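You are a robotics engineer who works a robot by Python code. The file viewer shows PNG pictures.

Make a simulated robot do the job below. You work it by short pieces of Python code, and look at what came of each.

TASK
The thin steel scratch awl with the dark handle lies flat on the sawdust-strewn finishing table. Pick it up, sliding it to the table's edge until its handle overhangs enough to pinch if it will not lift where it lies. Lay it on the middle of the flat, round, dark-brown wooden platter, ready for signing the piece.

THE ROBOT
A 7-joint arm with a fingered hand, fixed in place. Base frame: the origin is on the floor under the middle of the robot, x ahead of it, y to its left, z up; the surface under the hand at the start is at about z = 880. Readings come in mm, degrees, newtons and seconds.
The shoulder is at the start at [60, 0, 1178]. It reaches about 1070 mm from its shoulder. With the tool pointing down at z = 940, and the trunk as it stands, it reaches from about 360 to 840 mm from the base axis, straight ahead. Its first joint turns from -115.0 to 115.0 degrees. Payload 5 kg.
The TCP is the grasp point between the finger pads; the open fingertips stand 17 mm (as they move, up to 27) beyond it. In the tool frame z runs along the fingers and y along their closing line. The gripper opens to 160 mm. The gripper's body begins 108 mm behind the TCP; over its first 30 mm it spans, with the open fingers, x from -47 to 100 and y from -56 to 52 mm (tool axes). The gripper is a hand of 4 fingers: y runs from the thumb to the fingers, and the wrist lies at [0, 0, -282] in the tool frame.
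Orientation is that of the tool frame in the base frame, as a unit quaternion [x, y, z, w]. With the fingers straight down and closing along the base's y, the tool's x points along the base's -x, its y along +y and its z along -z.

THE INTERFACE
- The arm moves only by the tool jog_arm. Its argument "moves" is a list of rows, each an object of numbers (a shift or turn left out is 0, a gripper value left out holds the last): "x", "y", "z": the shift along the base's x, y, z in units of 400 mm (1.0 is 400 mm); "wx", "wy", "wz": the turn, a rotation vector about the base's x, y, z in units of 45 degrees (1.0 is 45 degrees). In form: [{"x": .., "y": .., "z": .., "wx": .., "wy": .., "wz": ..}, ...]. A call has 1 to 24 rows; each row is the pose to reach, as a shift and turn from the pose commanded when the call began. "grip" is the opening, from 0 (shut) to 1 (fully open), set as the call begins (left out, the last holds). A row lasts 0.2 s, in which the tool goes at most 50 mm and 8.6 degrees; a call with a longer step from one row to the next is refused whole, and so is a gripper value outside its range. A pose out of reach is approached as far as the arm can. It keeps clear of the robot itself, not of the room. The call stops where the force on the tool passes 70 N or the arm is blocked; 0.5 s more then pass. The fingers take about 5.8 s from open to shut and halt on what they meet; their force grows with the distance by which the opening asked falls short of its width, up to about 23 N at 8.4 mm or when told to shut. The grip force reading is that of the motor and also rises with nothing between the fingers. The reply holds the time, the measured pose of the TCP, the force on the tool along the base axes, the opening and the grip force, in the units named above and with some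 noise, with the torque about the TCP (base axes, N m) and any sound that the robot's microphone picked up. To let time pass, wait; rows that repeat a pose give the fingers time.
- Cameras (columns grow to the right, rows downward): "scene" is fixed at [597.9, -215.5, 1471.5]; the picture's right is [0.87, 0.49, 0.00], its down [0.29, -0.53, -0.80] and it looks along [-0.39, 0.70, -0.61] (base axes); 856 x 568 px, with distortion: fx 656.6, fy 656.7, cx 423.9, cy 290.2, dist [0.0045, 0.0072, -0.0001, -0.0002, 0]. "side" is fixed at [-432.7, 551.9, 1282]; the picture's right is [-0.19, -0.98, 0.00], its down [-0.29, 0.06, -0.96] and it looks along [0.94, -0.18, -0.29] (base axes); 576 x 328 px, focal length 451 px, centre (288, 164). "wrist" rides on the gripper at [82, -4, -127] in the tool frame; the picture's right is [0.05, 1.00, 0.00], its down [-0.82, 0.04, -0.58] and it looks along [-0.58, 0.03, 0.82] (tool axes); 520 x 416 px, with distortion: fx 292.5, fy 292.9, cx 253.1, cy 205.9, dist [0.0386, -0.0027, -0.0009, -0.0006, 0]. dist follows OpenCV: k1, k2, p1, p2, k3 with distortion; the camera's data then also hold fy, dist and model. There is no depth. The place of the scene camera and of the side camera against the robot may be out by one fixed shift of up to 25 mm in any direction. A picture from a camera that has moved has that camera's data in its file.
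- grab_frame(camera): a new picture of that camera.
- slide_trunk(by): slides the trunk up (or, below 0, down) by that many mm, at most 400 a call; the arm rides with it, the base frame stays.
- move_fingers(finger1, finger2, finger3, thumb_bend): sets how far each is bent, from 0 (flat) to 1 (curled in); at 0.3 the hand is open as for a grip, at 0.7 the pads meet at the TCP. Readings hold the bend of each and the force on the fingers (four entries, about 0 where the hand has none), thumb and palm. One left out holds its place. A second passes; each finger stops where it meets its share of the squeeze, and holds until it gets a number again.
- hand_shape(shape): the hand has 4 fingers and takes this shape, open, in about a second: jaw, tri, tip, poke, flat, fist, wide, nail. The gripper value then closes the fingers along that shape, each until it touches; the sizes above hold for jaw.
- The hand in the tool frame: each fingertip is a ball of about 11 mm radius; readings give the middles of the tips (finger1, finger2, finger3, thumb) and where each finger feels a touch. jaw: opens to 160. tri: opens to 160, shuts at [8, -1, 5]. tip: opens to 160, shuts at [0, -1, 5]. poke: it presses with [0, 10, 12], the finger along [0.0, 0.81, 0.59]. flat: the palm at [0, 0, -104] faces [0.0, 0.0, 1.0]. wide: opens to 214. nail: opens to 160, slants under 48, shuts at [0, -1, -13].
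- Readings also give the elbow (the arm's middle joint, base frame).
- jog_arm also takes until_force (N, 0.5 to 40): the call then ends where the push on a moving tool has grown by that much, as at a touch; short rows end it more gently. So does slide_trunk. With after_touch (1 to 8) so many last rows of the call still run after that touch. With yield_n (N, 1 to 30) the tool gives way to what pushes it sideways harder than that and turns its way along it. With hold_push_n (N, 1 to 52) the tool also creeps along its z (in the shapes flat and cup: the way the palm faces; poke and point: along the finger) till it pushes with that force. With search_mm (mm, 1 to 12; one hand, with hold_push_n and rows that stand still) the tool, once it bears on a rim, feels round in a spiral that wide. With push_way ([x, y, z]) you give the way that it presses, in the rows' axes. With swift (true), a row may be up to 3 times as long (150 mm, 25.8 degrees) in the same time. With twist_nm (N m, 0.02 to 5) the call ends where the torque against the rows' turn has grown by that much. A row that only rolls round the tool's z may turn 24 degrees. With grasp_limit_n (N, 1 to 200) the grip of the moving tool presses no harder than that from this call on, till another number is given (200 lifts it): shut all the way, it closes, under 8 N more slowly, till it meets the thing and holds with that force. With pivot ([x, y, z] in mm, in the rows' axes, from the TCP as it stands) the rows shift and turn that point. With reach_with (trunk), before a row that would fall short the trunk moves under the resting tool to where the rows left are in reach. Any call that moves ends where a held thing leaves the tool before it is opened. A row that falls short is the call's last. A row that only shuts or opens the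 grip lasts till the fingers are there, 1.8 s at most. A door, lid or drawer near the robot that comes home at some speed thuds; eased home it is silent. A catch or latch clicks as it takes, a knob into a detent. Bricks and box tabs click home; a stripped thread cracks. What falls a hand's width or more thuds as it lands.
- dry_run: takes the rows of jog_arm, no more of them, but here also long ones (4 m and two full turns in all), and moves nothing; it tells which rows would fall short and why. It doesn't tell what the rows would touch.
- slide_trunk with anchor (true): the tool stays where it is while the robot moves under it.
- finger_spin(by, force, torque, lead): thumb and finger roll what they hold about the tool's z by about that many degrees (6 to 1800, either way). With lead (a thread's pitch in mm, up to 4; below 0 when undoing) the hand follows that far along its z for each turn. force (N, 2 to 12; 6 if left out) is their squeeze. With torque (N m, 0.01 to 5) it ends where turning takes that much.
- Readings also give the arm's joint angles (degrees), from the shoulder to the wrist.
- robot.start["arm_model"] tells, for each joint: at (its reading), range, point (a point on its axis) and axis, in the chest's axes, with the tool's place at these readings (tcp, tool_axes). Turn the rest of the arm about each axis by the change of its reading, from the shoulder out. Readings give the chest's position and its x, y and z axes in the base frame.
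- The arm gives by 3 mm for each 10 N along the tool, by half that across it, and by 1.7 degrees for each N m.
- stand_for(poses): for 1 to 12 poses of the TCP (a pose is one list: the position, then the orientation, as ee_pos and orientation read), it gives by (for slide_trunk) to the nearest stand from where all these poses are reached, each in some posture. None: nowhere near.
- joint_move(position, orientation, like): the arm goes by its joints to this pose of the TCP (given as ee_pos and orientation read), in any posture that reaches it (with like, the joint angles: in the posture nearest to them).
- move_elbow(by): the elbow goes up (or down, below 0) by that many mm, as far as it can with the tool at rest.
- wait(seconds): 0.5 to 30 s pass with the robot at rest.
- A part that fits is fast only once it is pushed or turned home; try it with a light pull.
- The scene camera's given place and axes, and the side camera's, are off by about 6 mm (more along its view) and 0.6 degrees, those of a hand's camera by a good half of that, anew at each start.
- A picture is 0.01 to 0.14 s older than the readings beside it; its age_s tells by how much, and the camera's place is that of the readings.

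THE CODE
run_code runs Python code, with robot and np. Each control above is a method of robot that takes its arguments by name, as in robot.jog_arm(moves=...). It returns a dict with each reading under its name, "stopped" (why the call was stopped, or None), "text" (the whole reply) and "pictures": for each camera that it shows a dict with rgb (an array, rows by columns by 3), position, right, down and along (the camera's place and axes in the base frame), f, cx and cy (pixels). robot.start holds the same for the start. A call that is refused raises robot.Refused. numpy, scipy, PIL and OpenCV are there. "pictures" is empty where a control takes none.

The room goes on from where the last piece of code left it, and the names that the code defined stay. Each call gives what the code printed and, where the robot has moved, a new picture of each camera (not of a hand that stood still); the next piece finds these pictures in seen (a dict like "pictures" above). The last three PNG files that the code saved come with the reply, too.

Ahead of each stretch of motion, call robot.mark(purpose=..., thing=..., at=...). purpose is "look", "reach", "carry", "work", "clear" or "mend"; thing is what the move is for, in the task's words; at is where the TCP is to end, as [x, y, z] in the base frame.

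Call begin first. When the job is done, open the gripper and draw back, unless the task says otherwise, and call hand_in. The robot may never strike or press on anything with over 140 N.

Request:
begin()

```text
The code runs in /workdir/runs/start0.
clock: 0.0
ee_pos: [83.0, 557.8, 1158.4]
orientation: [0.0, 1.0, -0.001, -0.001]
force: [-0.6, 0.3, -0.8]
wrist_torque: [-0.03, -0.01, -0.01]
opening: 159.9
finger_force: 0.1
shape: jaw
bend: [0.3, 0.3, 0.3, 0.3]
finger forces: [0.0, 0.0, 0.0, 0.0, 0.1, 0.0]
fingertips: [[29.9, 90.8, 6.3], [0.8, 89.6, 6.2], [-30.5, 89.6, 7.3], [-0.2, -92.2, 4.5]]
joint angles: [-82.3, 20.5, 7.0, 88.1, -27.2, 84.9, -24.9]
elbow: [78.9, 172.0, 1527.1]
trunk travel left (down, up): [-787.0, 203.0]
chest position: [-0.2, -0.0, 1178.2]
chest axes: [[1.0, 0.0002, 0.0], [-0.0002, 1.0, -0.0002], [0.0, 0.0002, 1.0]]
at 0 s; pictures: scene, wrist, side
```

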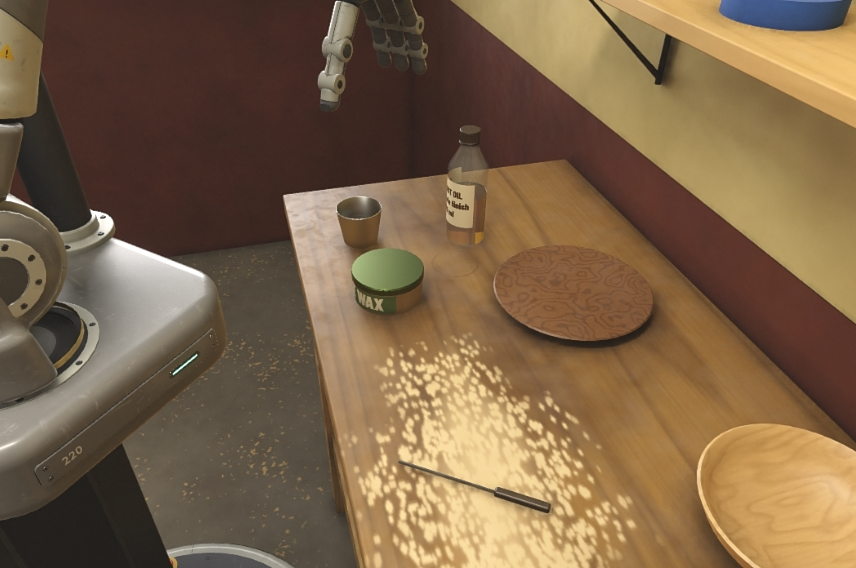

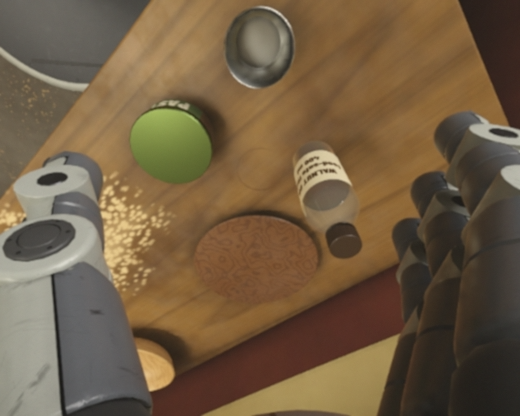

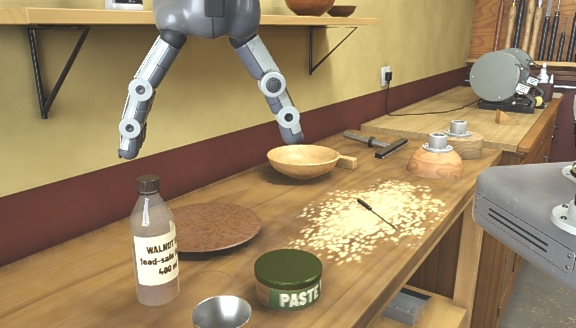

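```python
import cv2, json
from PIL import Image
s=robot.start
for k,v in s.items():
    if k not in('pictures','text'): print(k, v)
for c,p in s['pictures'].items():
    print(c,{k:v for k,v in p.items() if k!='rgb'})
def crop(p,box,sc,name):
    im=Image.fromarray(np.asarray(p['rgb']).astype(np.uint8)).crop(box)
    im=im.resize((int(im.width*sc),int(im.height*sc)),Image.BICUBIC); im.save(name)
P=s['pictures']
crop(P['scene'],(380,430,580,540),6,'a.png')
crop(P['side'],(330,180,430,245),10,'b.png')
crop(P['wrist'],(0,0,520,416),2,'c.png')
```

```text
stopped None
clock 0.0
ee_pos [83.0, 557.8, 1158.4]
orientation [0.0, 1.0, -0.001, -0.001]
force [-0.6, 0.3, -0.8]
wrist_torque [-0.03, -0.01, -0.01]
opening 159.9
finger_force 0.1
shape jaw
bend [0.3, 0.3, 0.3, 0.3]
finger forces [0.0, 0.0, 0.0, 0.0, 0.1, 0.0]
fingertips [[29.9, 90.8, 6.3], [0.8, 89.6, 6.2], [-30.5, 89.6, 7.3], [-0.2, -92.2, 4.5]]
joint angles [-82.3, 20.5, 7.0, 88.1, -27.2, 84.9, -24.9]
elbow [78.9, 172.0, 1527.1]
trunk travel left (down, up) [-787.0, 203.0]
chest position [-0.2, -0.0, 1178.2]
chest axes [[1.0, 0.0002, 0.0], [-0.0002, 1.0, -0.0002], [0.0, 0.0002, 1.0]]
arm_model {'at': [-82.3, 20.51, 7.03, 88.09, -27.17, 84.93, -24.91], 'range': [[-112.0, 112.0], [-18.0, 155.0], [-147.0, 147.0], [2.0, 147.0], [-164.0, 164.0], [-164.0, 164.0], [-172.0, 172.0]], 'point': [[60.0, -0.3, -99.9], [60.0, -0.3, 0.1], [65.5, 40.0, 108.8], [78.3, 171.0, 348.7], [80.8, 302.9, 346.4], [82.1, 556.5, 262.0], [82.1, 556.5, 192.0]], 'axis': [[0.0, 0.0002, -1.0], [-0.991, 0.1341, 0.0], [0.047, 0.347, 0.9367], [-0.9989, 0.0194, 0.0429], [0.0049, 0.9487, -0.316], [-0.7856, 0.3648, -0.4998], [-0.0003, 0.0004, -1.0]], 'slides': [False, False, False, False, False, False, False], 'tcp': [82.0, 556.6, -19.8], 'tool_axes': [[-1.0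, -0.0001, 0.0003], [-0.0001, 1.0, 0.0004], [-0.0003, 0.0004, -1.0]]}
scene {'position': array([ 597.9, -215.5, 1471.5]), 'right': array([0.874 , 0.4858, 0.    ]), 'down': array([ 0.2941, -0.5291, -0.796 ]), 'along': array([-0.3867,  0.6957, -0.6053]), 'f': 656.6, 'cx': 423.9, 'cy': 290.2, 'fy': 656.7, 'dist': array([ 0.0045,  0.0072, -0.0001, -0.0002,  0.    ]), 'model': 'radial', 'age_s': 0.084}
wrist {'position': array([  -1.3,  552.2, 1285.2]), 'right': array([-0.0526,  0.9986,  0.0019]), 'down': array([0.8157, 0.0418, 0.5769]), 'along': array([ 0.576 ,  0.0319, -0.8168]), 'f': 292.5, 'cx': 253.1, 'cy': 205.9, 'fy': 292.9, 'dist': array([ 0.0386, -0.0027, -0.0009, -0.0006,  0.    ]), 'model': 'radial', 'age_s': 0.112}
side {'position': array([-432.7,  551.9, 1282. ]), 'right': array([-0.1893, -0.9819,  0.    ]), 'down': array([-0.2879,  0.0555, -0.956 ]), 'along': array([ 0.9388, -0.1809, -0.2932]), 'f': 450.6, 'cx': 288.0, 'cy': 164.0, 'age_s': 0.098}
at 0 s; pictures: a.png, b.png, c.png
```

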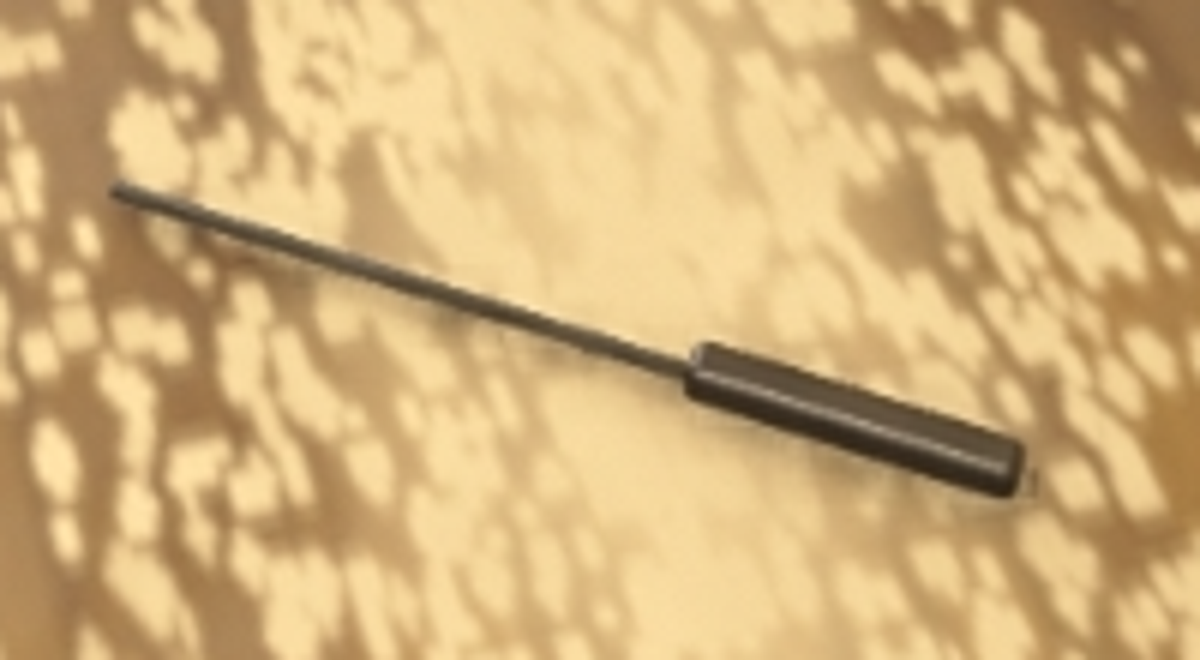

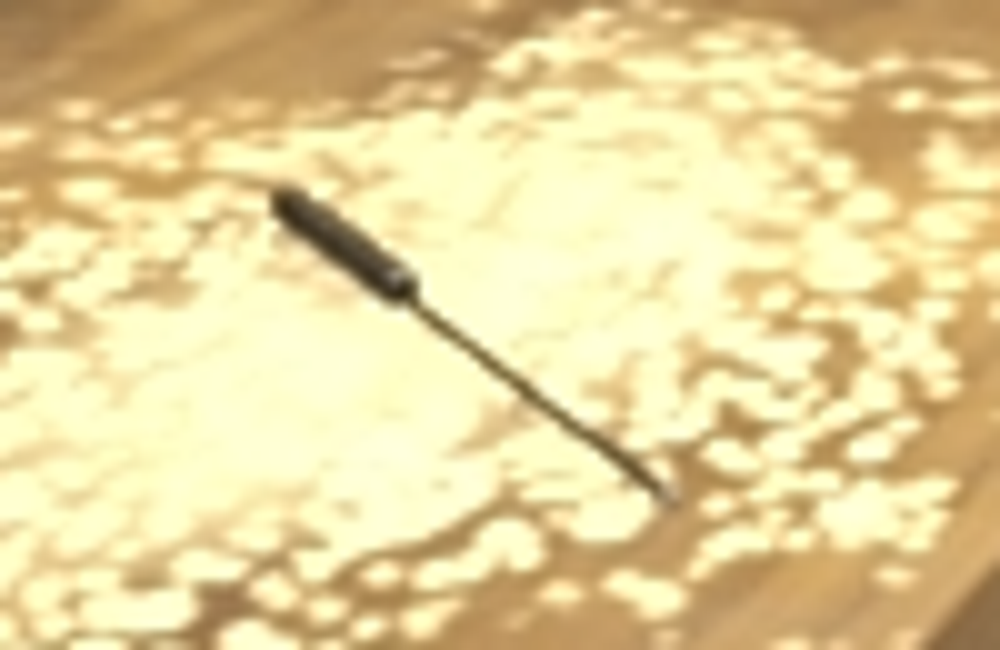

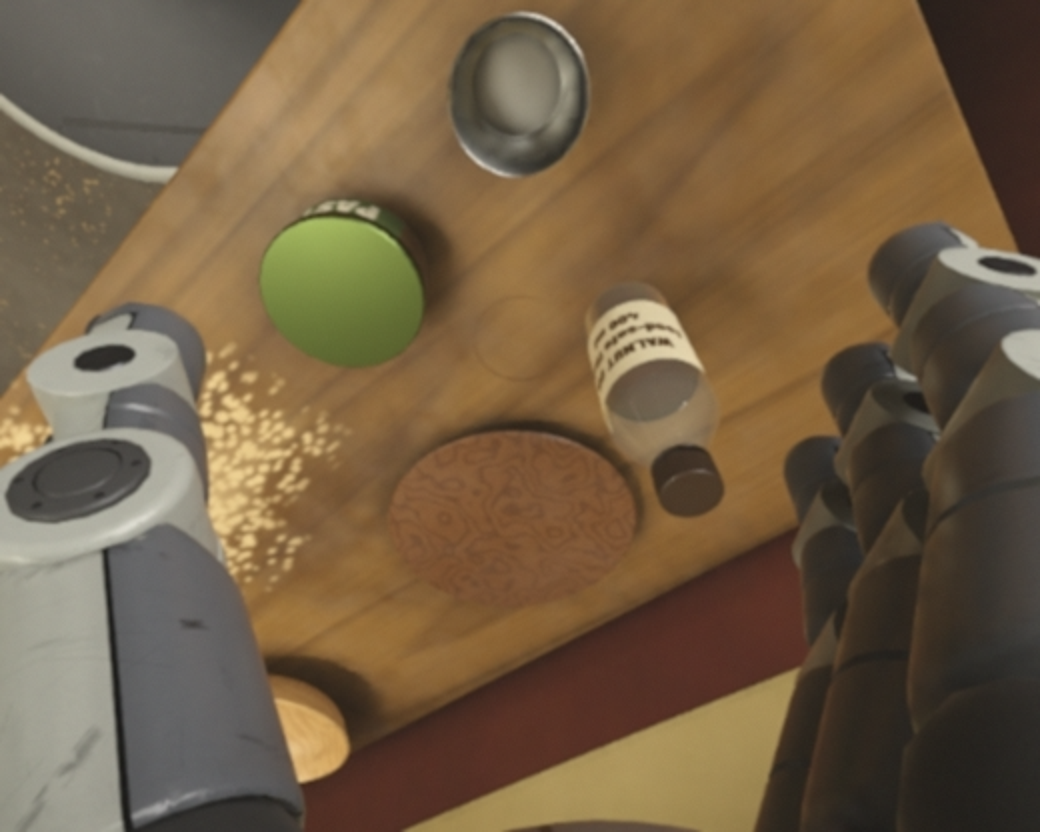

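```python
from scipy.spatial.transform import Rotation as R
from scipy.optimize import least_squares
def KD(p):
    K=np.array([[p['f'],0,p['cx']],[0,p.get('fy',p['f']),p['cy']],[0,0,1.]])
    return K,np.array(p.get('dist',np.zeros(5)),float)
def Rm(p): return np.array([p['right'],p['down'],p['along']],float)
def ray(p,uv):
    K,D=KD(p); n=cv2.undistortPoints(np.array([[uv]],float),K,D)[0,0]
    d=Rm(p).T@np.array([n[0],n[1],1.]); return np.array(p['position'],float),d/np.linalg.norm(d)
def proj(p,X):
    K,D=KD(p); X=np.atleast_2d(np.array(X,float)); c=(X-p['position'])@Rm(p).T
    return cv2.projectPoints(c,np.zeros(3),np.zeros(3),K,D)[0][:,0]
def onz(p,uv,z):
    o,d=ray(p,uv); return o+d*(z-o[2])/d[2]
def tri(obs):
    A=np.zeros((3,3));b=np.zeros(3);rs=[]
    for p,uv in obs:
        o,d=ray(p,uv);M=np.eye(3)-np.outer(d,d);A+=M;b+=M@o;rs.append((o,M))
    X=np.linalg.solve(A,b);return X,[round(float(np.linalg.norm(M@(X-o))),1) for o,M in rs]
np.set_printoptions(precision=1,suppress=True)
def uv(box,sc,x,y): return (box[0]+x/sc-0.5,box[1]+y/sc-0.5)
sc=P['scene'];sd=P['side'];wr=P['wrist']
for n,a,b in [('tip',(112,190),(675,500)),('neck',(692,369),(408,291)),('butt',(1018,470),(280,197))]:
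    A=uv((380,430),6,*a);B=uv((330,180),10,*b)
    print(n,tri([(sc,A),(sd,B)]),onz(sc,A,885),onz(sd,B,885))
print('platter',tri([(sc,(573,292)),(wr,(256,258))]),tri([(sc,(573,292)),(sd,(206,226))]))
print('tin',tri([(sc,(387.5,269)),(wr,(171,146))]),tri([(sc,(387.5,269)),(sd,(288,267))]),tri([(wr,(171,146)),(sd,(288,267))]))
print('cap',tri([(sc,(470,129)),(wr,(346,244))]),tri([(sc,(470,129)),(sd,(147.5,178))]),tri([(wr,(346,244)),(sd,(147.5,178))]))
Rt=R.from_quat(s['orientation']);tips=Rt.apply(np.array(s['fingertips']))+s['ee_pos']
print(tips,proj(sc,tips),proj(sd,tips),proj(wr,tips))
from PIL import ImageDraw
def cropm(p,box,scl,name,pts=(),rad=3):
    im=Image.fromarray(np.asarray(p['rgb']).astype(np.uint8)).crop(box)
    im=im.resize((int(im.width*scl),int(im.height*scl)),Image.BICUBIC);d=ImageDraw.Draw(im)
    for u,v in pts:
        x=(u+.5-box[0])*scl;y=(v+.5-box[1])*scl;d.ellipse([x-rad,y-rad,x+rad,y+rad],outline=(0,255,255))
    im.save(name)
cropm(sc,(300,0,460,130),6,'a.png',proj(sc,tips))
cropm(sd,(100,60,320,180),5,'b.png',proj(sd,tips))
cropm(sc,(470,220,680,370),5,'c.png')
```

```text
tip (array([349.4, 174.3, 884.6]), [0.5, 0.5]) [349.3 173.6 885. ] [349.2 174.9 885. ]
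neck (array([458.8, 189.8, 886.6]), [1.0, 1.0]) [458.  189.8 885. ] [463.7 188.8 885. ]
butt (array([516.3, 199.1, 887.1]), [2.1, 2.1]) [515.1 198.3 885. ] [524.6 197.9 885. ]
platter (array([413.5, 579.8, 872.4]), [1.4, 1.4]) (array([419.4, 555.4, 892.3]), [2.4, 2.4])
tin (array([168.2, 449.2, 910.5]), [1.0, 1.0]) (array([177.7, 433.7, 923.7]), [0.7, 0.7]) (array([159.4, 446.6, 932.9]), [9.0, 9.0])
cap (array([ 197.4,  656.6, 1059.2]), [3.8, 3.8]) (array([ 207.1,  632.6, 1070.3]), [3.1, 3.1]) (array([ 171.5,  636.8, 1088.6]), [8.2, 8.2])
[[  53.1  648.6 1152. ]
 [  82.2  647.4 1152. ]
 [ 113.5  647.4 1150.9]
 [  83.2  465.6 1154.1]] [[387.   52.8]
 [403.   56. ]
 [421.1  60.1]
 [333.5  93.4]] [[111.3 154.4]
 [117.1 147.3]
 [121.6 141.6]
 [277.2 138. ]] [[446.4 146.6]
 [420.3 197. ]
 [399.5 239.1]
 [ 76.2 185.7]]
at 0 s; pictures: a.png, b.png, c.png
```

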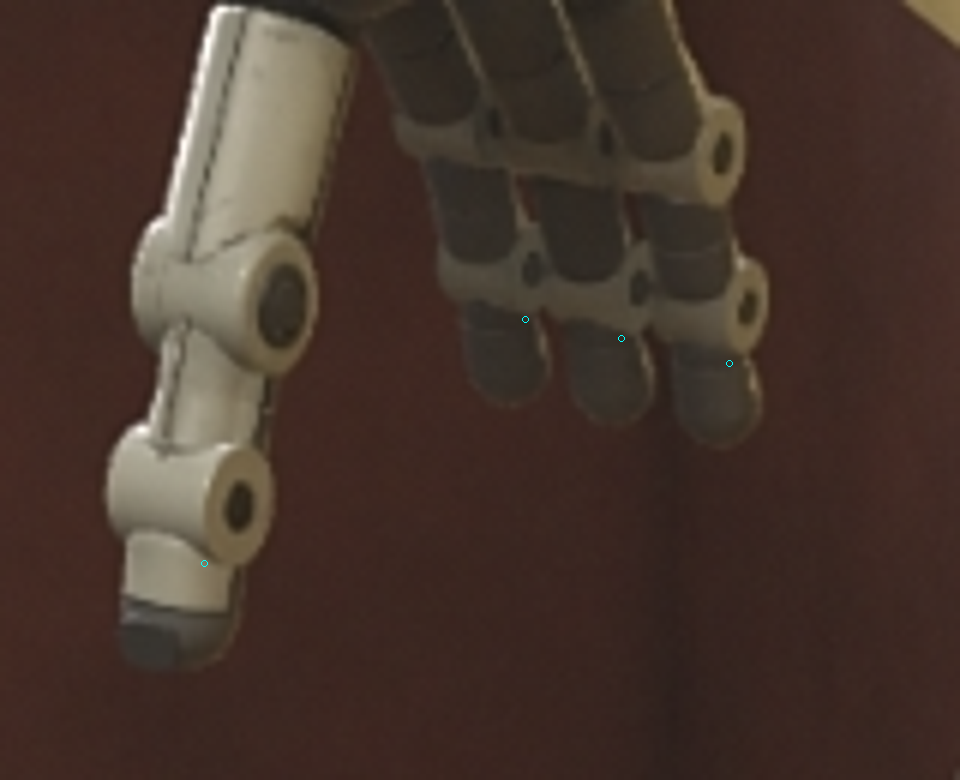

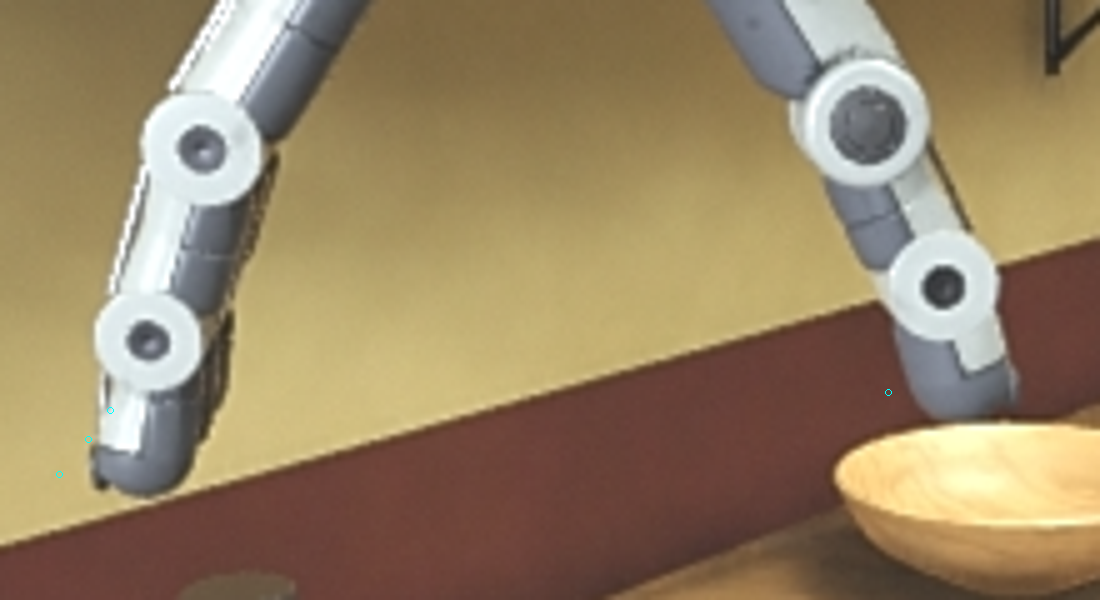

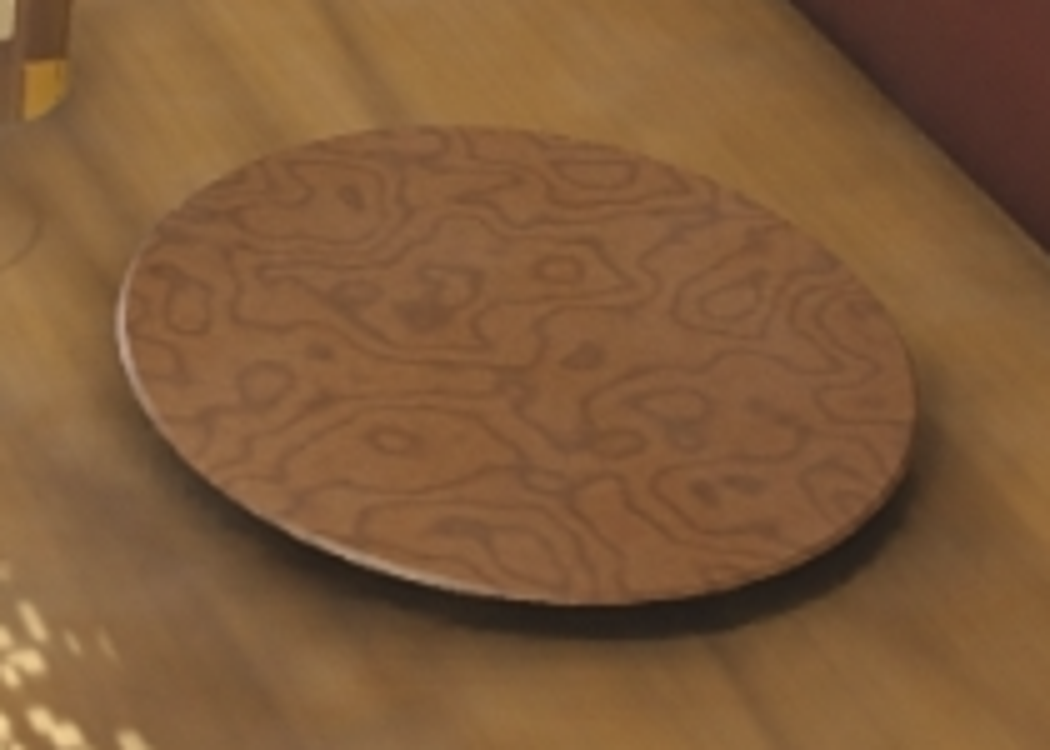

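```python
cropm(wr,(180,195,340,320),7,'a.png')
cropm(sd,(120,160,340,328),5,'b.png')
cropm(sc,(270,110,580,330),4,'c.png')
ot_sc=[uv((300,0),6,*a) for a in [(507,365),(611,382),(718,402),(180,615)]]
ot_sd={0:uv((100,60),5,145,447),3:uv((100,60),5,957,370)}
for i in (0,3): 
    X,e=tri([(sc,ot_sc[i]),(sd,ot_sd[i])]);print(X,e,tips[i]-X)
```

```text
[  60.7  630.2 1151.2] [4.2, 4.2] [-7.6 18.4  0.8]
[  93.4  445.  1154. ] [3.0, 3.0] [-10.2  20.6   0.1]
at 0 s; pictures: a.png, b.png, c.png
```

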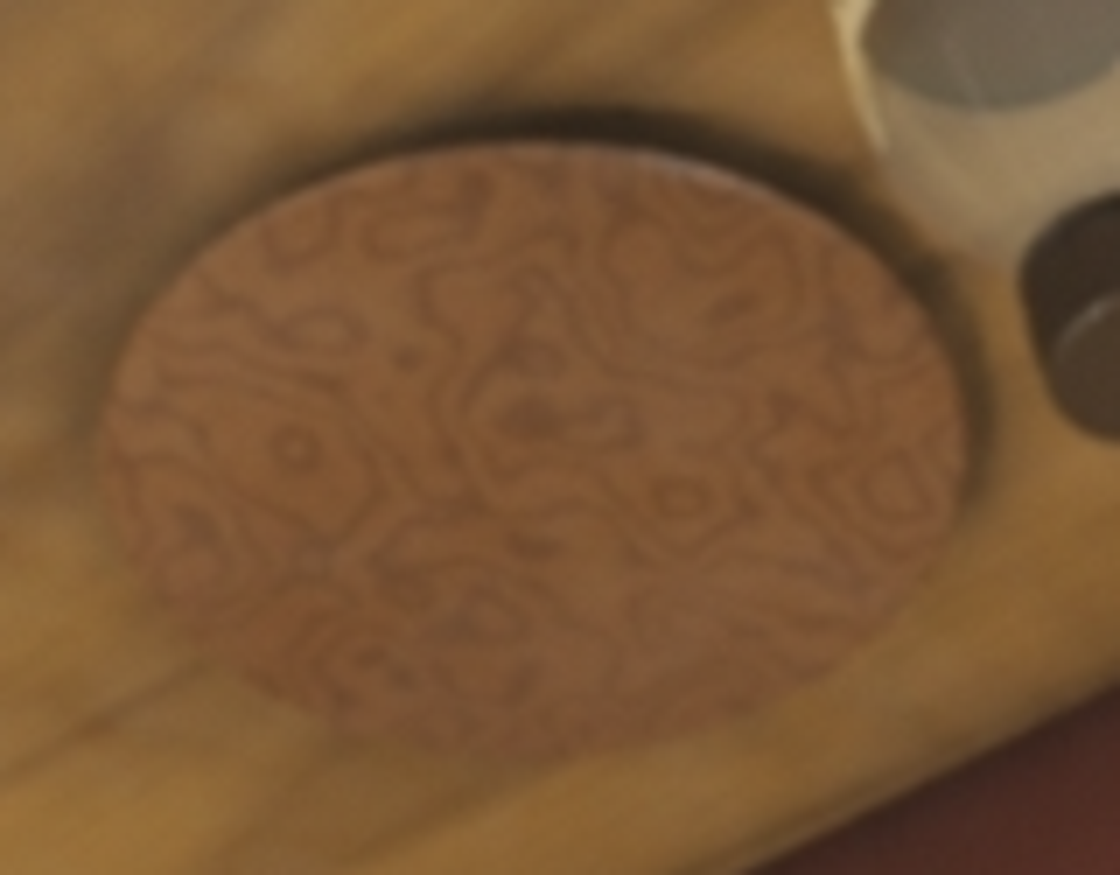

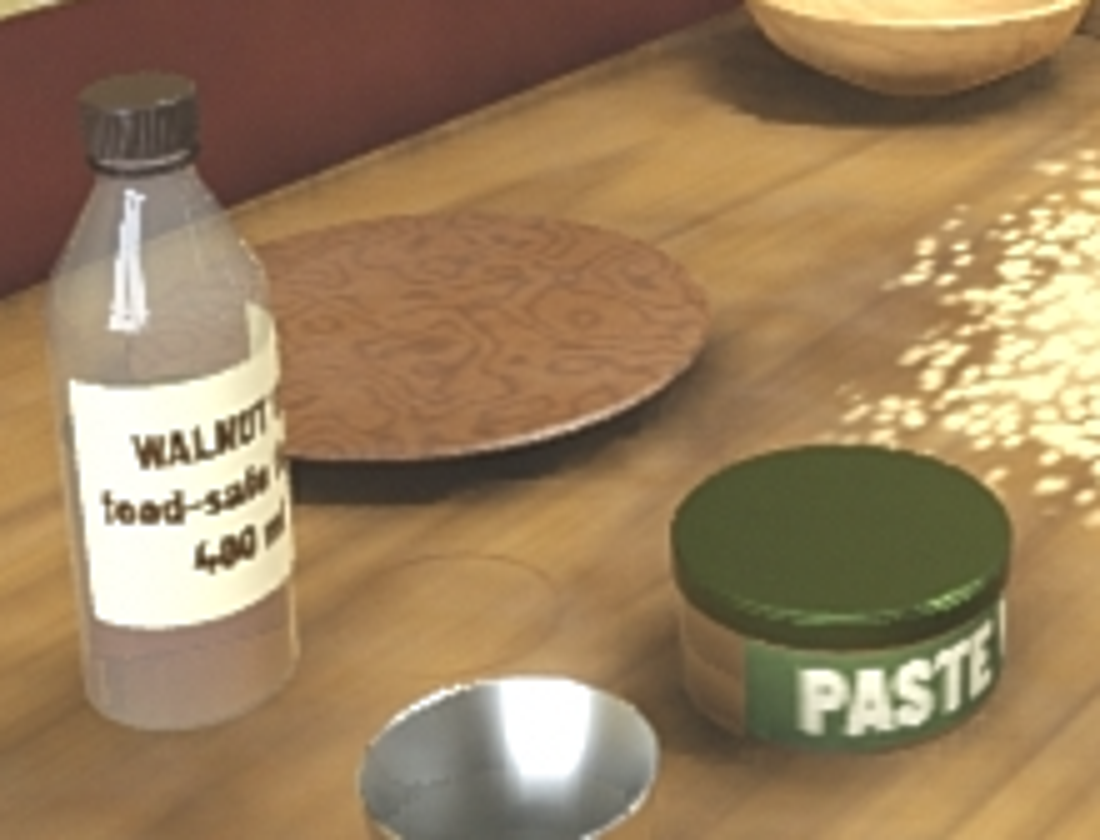

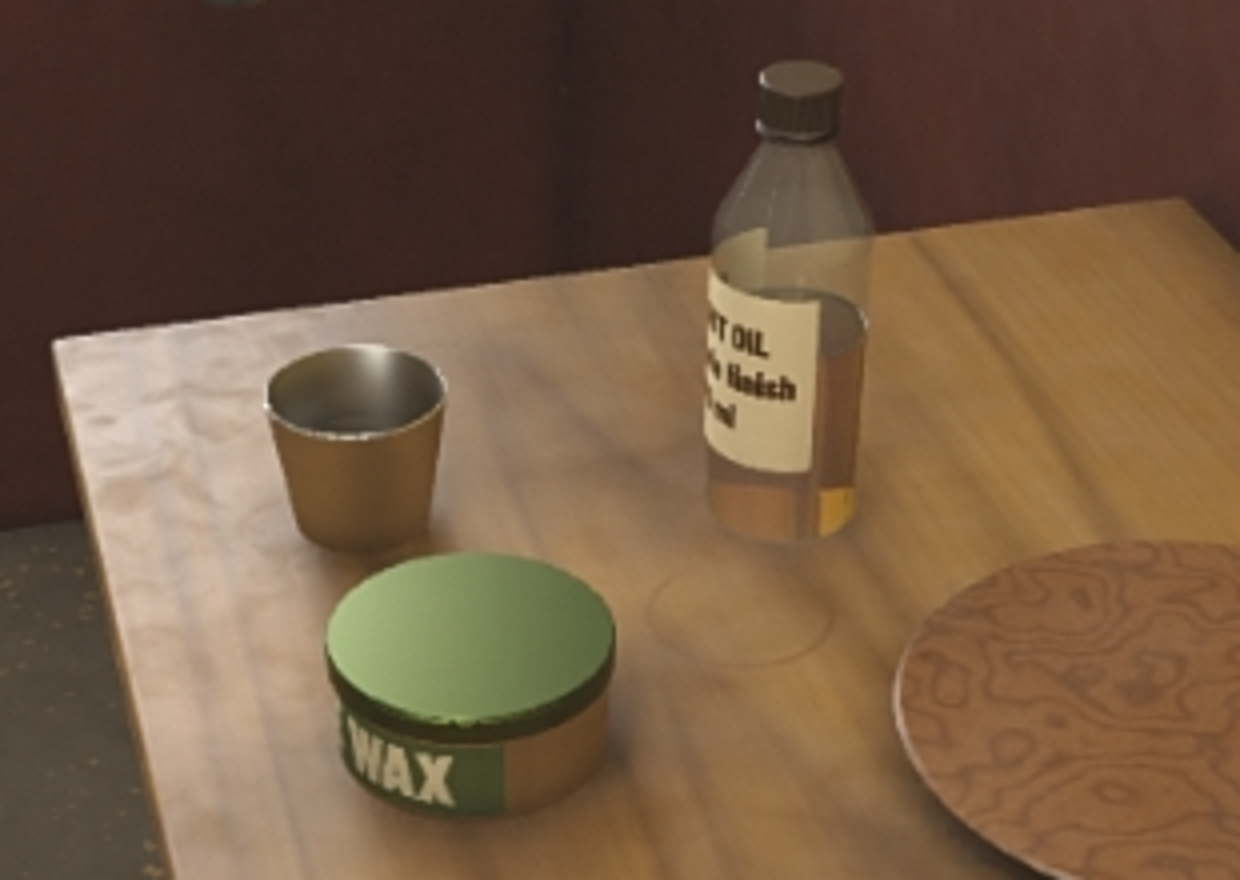

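```python
S1=lambda x,y:uv((470,220),5,x,y); S2=lambda x,y:uv((270,110),4,x,y); S3=lambda x,y:uv((380,430),6,x,y)
W1=lambda x,y:uv((180,195),7,x,y); W2=lambda x,y:uv((0,0),2,x,y)
D1=lambda x,y:uv((120,160),5,x,y); D2=lambda x,y:uv((330,180),10,x,y)
cams={'sc':sc,'sd':sd,'w0':wr}
feat={
'p1':{'sc':S1(390,439),'w0':W1(296,448),'sd':D1(585,318)},
'p2':{'sc':S1(560,270),'w0':W1(681,497)},
'p3':{'sc':S1(320,351),'w0':W1(408,357)},
'p4':{'sc':S1(350,196),'w0':W1(733,309)},
'p5':{'sc':S1(583,355),'w0':W1(537,546)},
'p6':{'sc':S1(420,314),'w0':W1(528,417)},
'p7':{'sc':S1(706,492),'w0':W1(372,658)},
'tin':{'sc':S2(471,635),'w0':W2(342,292),'sd':D1(842,527)},
'cap':{'sc':S2(801,78),'w0':W2(692,492),'sd':D1(138,93)},
'cup':{'sc':S2(356,391),'w0':W2(520,95),'sd':D1(510,768)},
'ring':{'sc':S2(741,614),'w0':W2(524,337)},
'tip':{'sc':S3(112,190),'sd':D2(675,500)},
'neck':{'sc':S3(692,369),'sd':D2(405,289)},
'butt':{'sc':S3(1018,470),'sd':D2(283,200)},
}
known=[('sc',tips[i],ot_sc[i]) for i in range(4)]+[('sd',tips[i],ot_sd[i]) for i in (0,3)]
def adj(p,dt,dr,local=False):
    q=dict(p);M=Rm(p)
    q['position']=np.array(p['position'])+(M.T@dt if local else dt)
    M2=R.from_rotvec(np.radians(dr)).as_matrix()@M
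    q['right'],q['down'],q['along']=M2;return q
def corr(name,p,x):
    if name=='sc': return adj(p,x[0:3]+x[3:6],x[6:9])
    if name=='sd': return adj(p,x[0:3]+x[9:12],x[12:15])
    return adj(p,x[15:18],x[18:21],True)
def BA(extra=None):
    names=list(feat)
    X0=[tri([(cams[c],u) for c,u in feat[n].items()])[0] for n in names]
    def res(x):
        C={c:corr(c,p,x) for c,p in cams.items()}
        r=[x[0:3]/14,x[3:6]/4,x[6:9]/.4,x[9:12]/4,x[12:15]/.4,x[15:18]/2.2,x[18:21]/.25]
        Xs=dict(zip(names,x[21:].reshape(-1,3)))
        for n in names:
            for c,u in feat[n].items(): r.append((proj(C[c],Xs[n])[0]-u)/0.6)
        for c,X,u in known: r.append((proj(C[c],X)[0]-u)/(1.0 if c in('sc','sd') else 2.5))
        if extra: r.append(np.array(extra(Xs)))
        return np.concatenate(r)
    o=least_squares(res,np.r_[np.zeros(21),np.ravel(X0)])
    cov=np.linalg.inv(o.jac.T@o.jac);sg=np.sqrt(np.diag(cov))
    print('cost',o.cost,o.x[:21].round(2))
    for i,n in enumerate(names): print(n,o.x[21+3*i:24+3*i],sg[21+3*i:24+3*i])
    return o.x[:21],dict(zip(names,o.x[21:].reshape(-1,3)))
xc,Xs=BA()
csc=corr('sc',sc,xc);csd=corr('sd',sd,xc);cw=corr('w0',wr,xc)
rim_sc=[S1(*a) for a in [(116,320),(160,218),(280,150),(440,124),(620,147),(790,220),(890,320),(917,410),(870,515),(740,585),(590,604),(420,582),(250,510),(150,415)]]
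rim_w=[W1(*a) for a in [(98,450),(160,300),(330,180),(545,141),(760,180),(910,300),(967,440),(915,590),(770,705),(180,630)]]
rim_sd=[D1(*a) for a in [(711,320),(660,250),(560,218),(450,213),(300,235),(300,460),(430,460),(560,437),(660,390)]]
def rr(x):
    return np.concatenate([[np.linalg.norm(onz(c,u,x[2])[:2]-x[:2])-x[3] for u in U] for c,U in((csc,rim_sc),(cw,rim_w),(csd,rim_sd))])
o=least_squares(rr,[410,570,895,110]);print('platter',o.x,o.fun)
print('table corners',[onz(csc,u,880) for u in [S2(55,342),S2(1183,199),(366,567),(856,450)]])
a=onz(csc,S3(870,390),886);b=onz(csc,S3(852,450),886);print('handle w',np.hypot(18,60)/6/656*((a-csc['position'])@csc['along']))
```

```text
cost 12.486657564518772 [-4.1 15.1  1.1  0.3 -0.2  3.1 -0.1  0.   0.1 -0.7  1.4 -3.   0.2  0.1
 -0.1 -0.8  3.6  5.8 -0.   0.1  0. ]
p1 [395.  514.8 899.1] [2.  1.7 2. ]
p2 [410.2 617.5 898.2] [2.  2.  2.1]
p3 [362.4 543.3 899. ] [1.9 1.8 1.9]
p4 [341.2 623.2 899.3] [1.8 1.8 2. ]
p5 [429.8 579.7 898.8] [2.1 2.  2.1]
p6 [381.5 574.7 899.2] [1.9 1.9 2. ]
p7 [479.1 535.5 898.6] [2.3 2.1 2.2]
tin [167.5 453.4 925.4] [1.6 1.3 1.5]
cap [ 197.5  652.4 1070.3] [1.3 1.2 1.1]
cup [ 47.2 560.7 938.6] [1.4 1.2 1.4]
ring [217.9 576.  877.6] [1.6 1.6 1.9]
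tip [340.8 195.3 880.8] [2.5 2.2 2.5]
neck [451.6 211.1 882.3] [2.5 2.3 2.8]
butt [509.4 219.9 882. ] [2.7 2.4 3. ]
platter [408.6 578.1 896.5 115.5] [-0.   0.4  0.   1.1  0.7  0.3 -0.8 -0.7  0.   0.4  0.2 -0.1 -0.5 -1.
  0.3 -1.6 -1.6 -1.3  0.1 -2.  -0.8 -1.1 -0.3  0.6 -1.  -0.8  1.7  1.
  0.1  1.9  1.6  2.5  0.5]
table corners [array([-158.9,  614.2,  880. ]), array([ 247.6, 1013. ,  880. ]), array([378.2,  72.9, 880. ]), array([785.8, 463.5, 880. ])]
handle w 11.020668424415392
at 0 s; pictures: none, as the robot has not moved
```

```python
cropm(sc,(556,0,856,160),4,'a.png')
cropm(sd,(0,0,400,130),3.2,'b.png')
print('bracket low',tri([(csc,(658,82)),(csd,(45,118))]))
print('bracket top',tri([(csc,(668,36)),(csd,(33,26))]))
for z in (1280,1300,1320,1340):
    a=onz(csc,(603,0),z);b=onz(csc,(855,126),z)
    print(z,a,b,a[:2]@[.714,.7],b[:2]@[.714,.7],proj(csd,[a,b]))
def rows_to(dp,drz,n):
    return [dict(x=dp[0]*t/400,y=dp[1]*t/400,z=dp[2]*t/400,wz=drz*t/45) for t in np.linspace(0,1,n+1)[1:]]
p0=np.array(s['ee_pos'])
print(robot.dry_run(moves=rows_to(np.array([470,214,980])-p0,8.3,12)+rows_to(np.array([470,214,875])-p0,8.3,1)+rows_to(np.array([470,214,950])-p0,8.3,1)+rows_to(np.array([450,584,950])-p0,8.3,1)+rows_to(np.array([450,584,895])-p0,8.3,1))['text'])
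```

```text
bracket low (array([ 422.1,  846. , 1120.9]), [0.2, 0.2])
bracket top (array([ 423.1,  829.8, 1237.2]), [41.9, 41.9])
1280 [ 376.5  623.7 1280. ] [ 647.3  353.8 1280. ] 705.4492305951275 709.7681452514988 [[164.1  24.2]
 [291.   23.9]]
1300 [ 398.7  539.5 1300. ] [ 641.8  297.1 1300. ] 662.3690361052858 666.2467184654623 [[214.   12. ]
 [315.2  14.9]]
1320 [ 421.   455.3 1320. ] [ 636.4  240.5 1320. ] 619.2888416154442 622.7252916794259 [[260.2   0.8]
 [339.4   5.9]]
1340 [ 443.2  371.1 1340. ] [ 631.   183.9 1340. ] 576.2086471256025 579.2038648933893 [[303.1  -9.7]
 [363.7  -3.2]]
every row is in reach
fingertips at the last pose, as now bent (base frame): [[406.0, 668.0, 888.0], [436.0, 672.0, 888.0], [466.0, 676.0, 888.0], [462.0, 492.0, 891.0]]
at 0 s; pictures: scene, wrist, side, a.png, b.png
```

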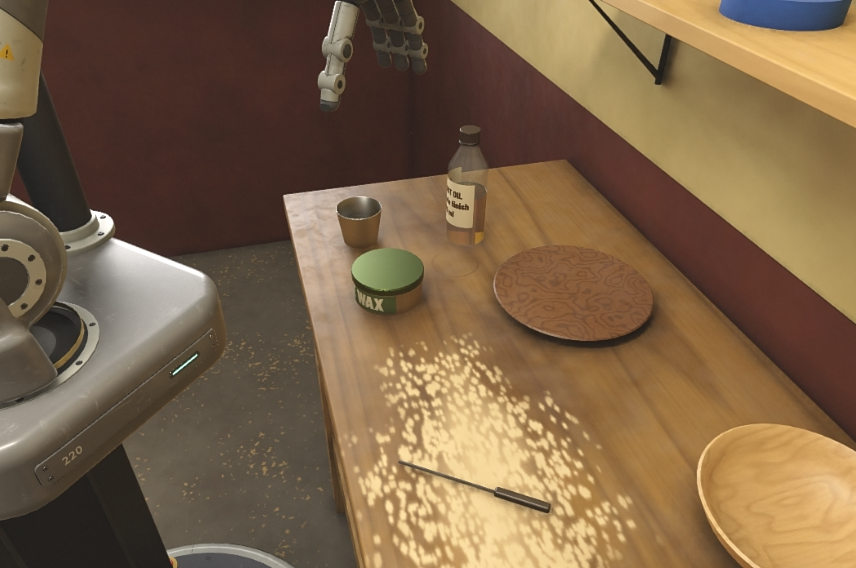

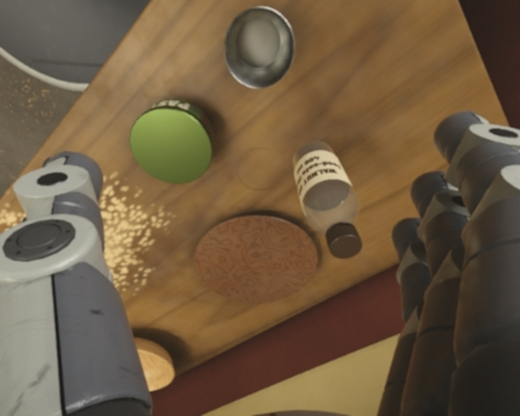

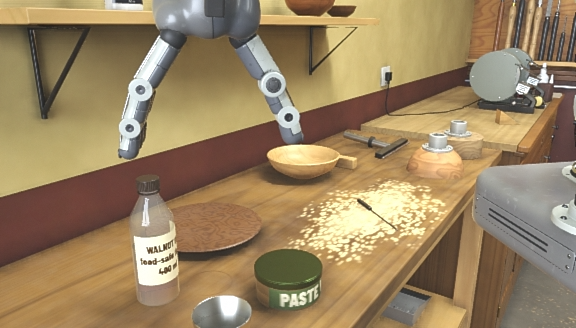

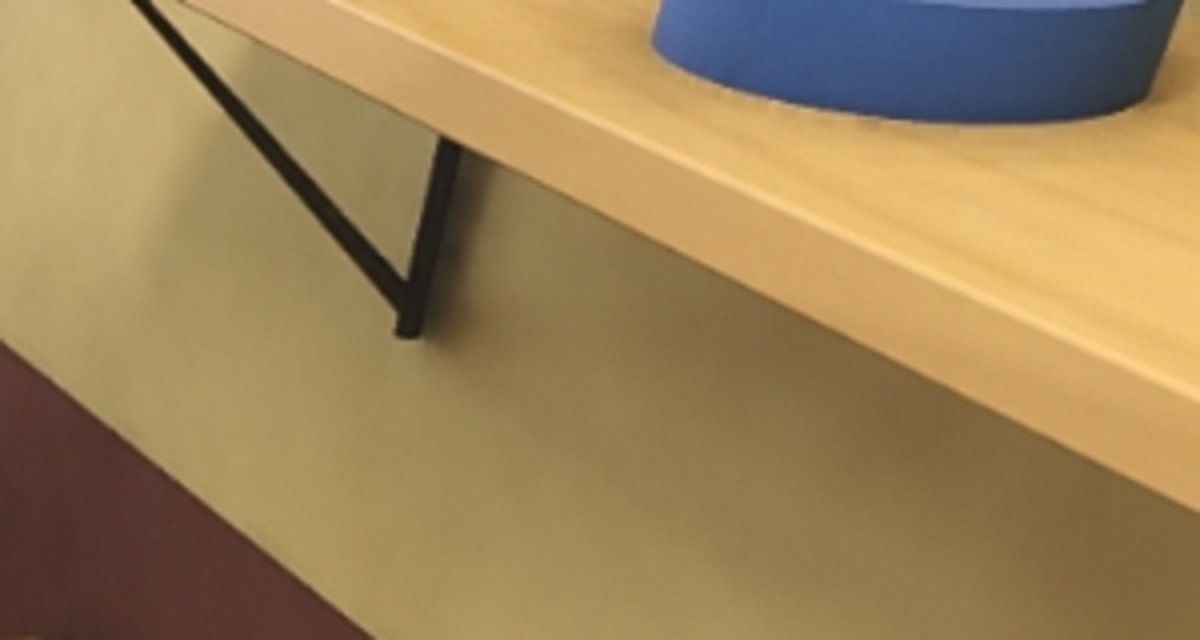

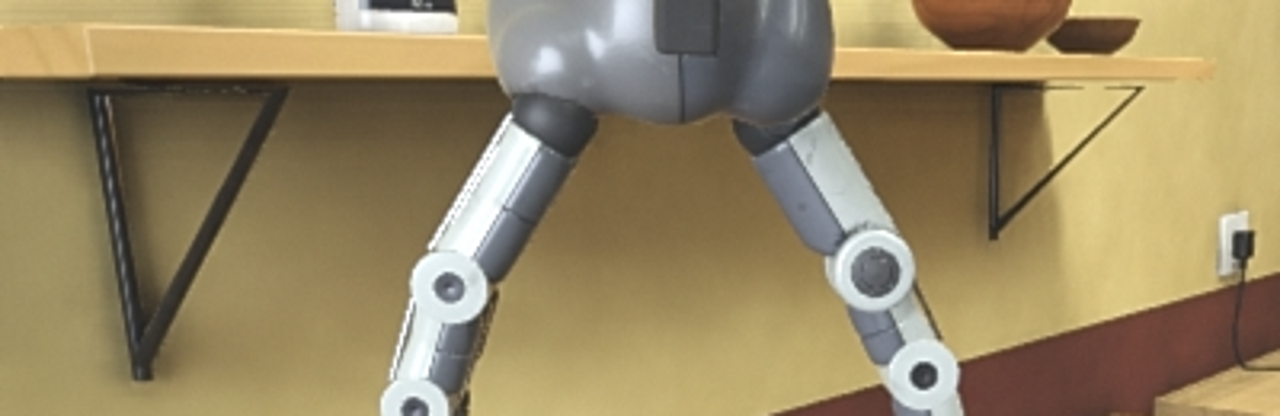

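```python
def show(r):
    print(r['text'])
robot.mark(purpose="reach",thing="scratch awl",at=[468,214,945])
r=robot.hand_shape(shape='nail');show(r)
p0=np.array(r['ee_pos']);p1=np.array([468,213.6,945.])
a0,a1=np.arctan2(p0[1],p0[0]),np.arctan2(p1[1],p1[0]);r0,r1=np.hypot(*p0[:2]),np.hypot(*p1[:2])
rows=[]
for t in np.linspace(0,1,23)[1:]:
    u=t*t*(3-2*t)
    lin=p0+(p1-p0)*u
    arc=np.array([np.cos(a0+(a1-a0)*u),np.sin(a0+(a1-a0)*u)])*(r0+(r1-r0)*u)
    q=np.r_[(lin[:2]+arc)/2,p0[2]+(p1[2]-p0[2])*u**1.4]
    d=q-p0;rows.append(dict(x=d[0]/400,y=d[1]/400,z=d[2]/400,wz=8.3*u/45))
r=robot.jog_arm(moves=rows,grip=22/160);show(r);rA=r
```

```text
clock: 0.9
ee_pos: [83.2, 557.8, 1158.4]
orientation: [0.0, 1.0, -0.001, -0.001]
force: [-0.2, -0.2, 0.3]
wrist_torque: [0.01, 0.01, -0.02]
opening: 159.9
finger_force: 0.2
shape: nail
bend: [0.02, 0.3, 0.02, 0.25]
finger forces: [0.0, 0.0, 0.0, 0.0, 0.0, 0.1]
fingertips: [[29.9, 122.3, -13.7], [0.8, 89.6, 6.2], [-30.2, 123.5, -14.2], [0.1, -92.5, 3.7]]
joint angles: [-82.3, 20.5, 7.0, 88.1, -27.2, 84.9, -24.9]
elbow: [78.9, 172.0, 1527.1]
trunk travel left (down, up): [-787.0, 203.0]
chest position: [-0.2, -0.0, 1178.2]
chest axes: [[1.0, -0.0001, 0.0], [0.0001, 1.0, -0.0003], [0.0, 0.0003, 1.0]]
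clock: 5.8
ee_pos: [465.9, 212.5, 945.6]
orientation: [-0.073, 0.997, 0.0, -0.002]
force: [0.2, -0.3, -0.4]
wrist_torque: [-0.01, -0.01, -0.02]
opening: 21.9
finger_force: 0.1
shape: nail
bend: [0.02, 0.7, 0.02, 0.55]
finger forces: [0.0, 0.1, 0.1, 0.0, 0.0, 0.0]
fingertips: [[29.6, 124.9, -15.3], [0.4, 21.0, -12.3], [-30.0, 124.3, -14.6], [0.0, -24.3, -13.8]]
joint angles: [-33.7, 23.8, -7.0, 119.3, -6.7, 43.5, -86.0]
elbow: [221.2, 102.7, 1517.9]
joints allow a turn about the tool's z of: [360.0, -120.0]
trunk travel left (down, up): [-787.0, 203.0]
chest position: [-0.2, -0.2, 1178.6]
chest axes: [[1.0, 0.0, 0.0], [0.0, 1.0, -0.0001], [0.0, 0.0001, 1.0]]
at 6 s; pictures: scene, wrist, side
```

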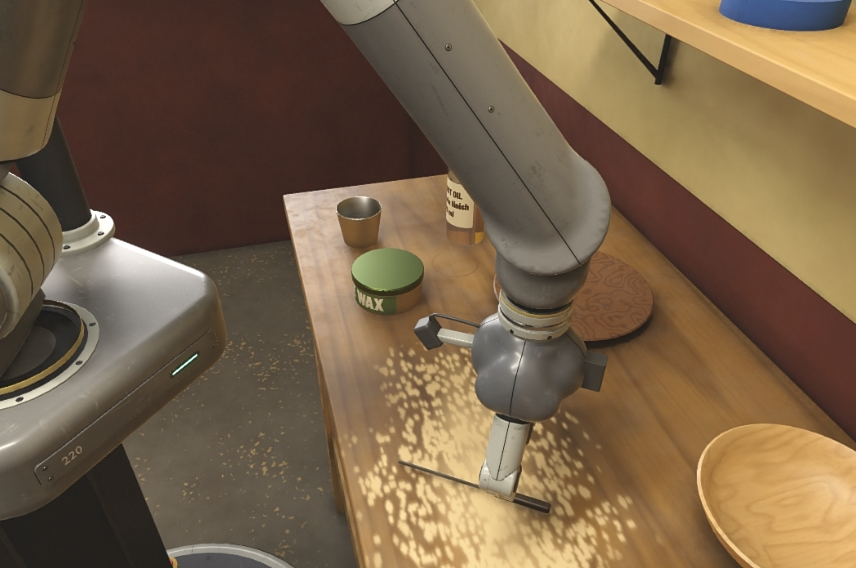

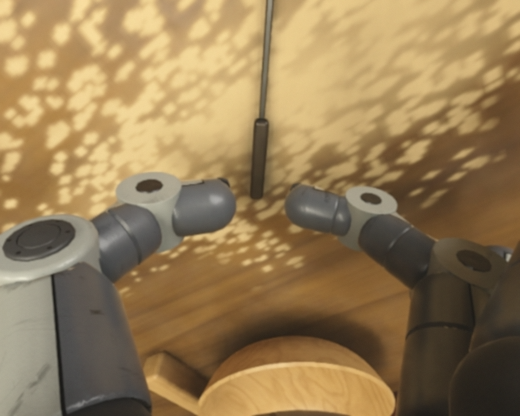

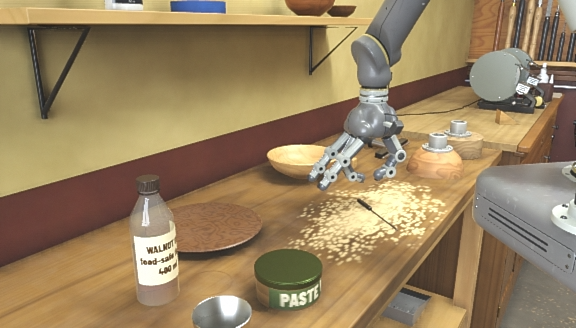

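```python
A=dict(seen);w1=A['wrist']
def tipsb(r): return R.from_quat(r['orientation']).apply(np.array(r['fingertips']))+r['ee_pos']
tA=tipsb(rA);cw1=corr('w1',w1,xc)
print(tA,{k:v for k,v in w1.items() if k!='rgb'})
pts=[Xs['neck'],Xs['butt'],tA[1],tA[3]]
cropm(w1,(160,0,360,250),4.5,'a.png',list(proj(cw1,pts))+list(proj(w1,pts[2:])))
cropm(A['side'],(290,0,450,240),5,'b.png',proj(csd,tA))
cropm(A['scene'],(380,400,580,540),6,'c.png',proj(csc,tA))
print(proj(cw1,pts),proj(w1,pts))
```

```text
[[418.5 331.8 961.1]
 [462.5 233.2 957.9]
 [477.5 339.8 960.1]
 [469.5 188.5 959.4]] {'position': array([ 386.1,  196.1, 1073.6]), 'right': array([-0.2,  1. , -0. ]), 'down': array([0.8, 0.2, 0.6]), 'along': array([ 0.6,  0.1, -0.8]), 'f': 292.5, 'cx': 253.1, 'cy': 205.9, 'fy': 292.9, 'dist': array([ 0., -0., -0., -0.,  0.]), 'model': 'radial', 'age_s': 0.097}
[[258.1 115.8]
 [253.9 192.4]
 [301.6 200.7]
 [203.4 198.8]] [[256.4 123.9]
 [252.4 197.2]
 [297.6 208.3]
 [203.4 206.6]]
at 6 s; pictures: a.png, b.png, c.png
```

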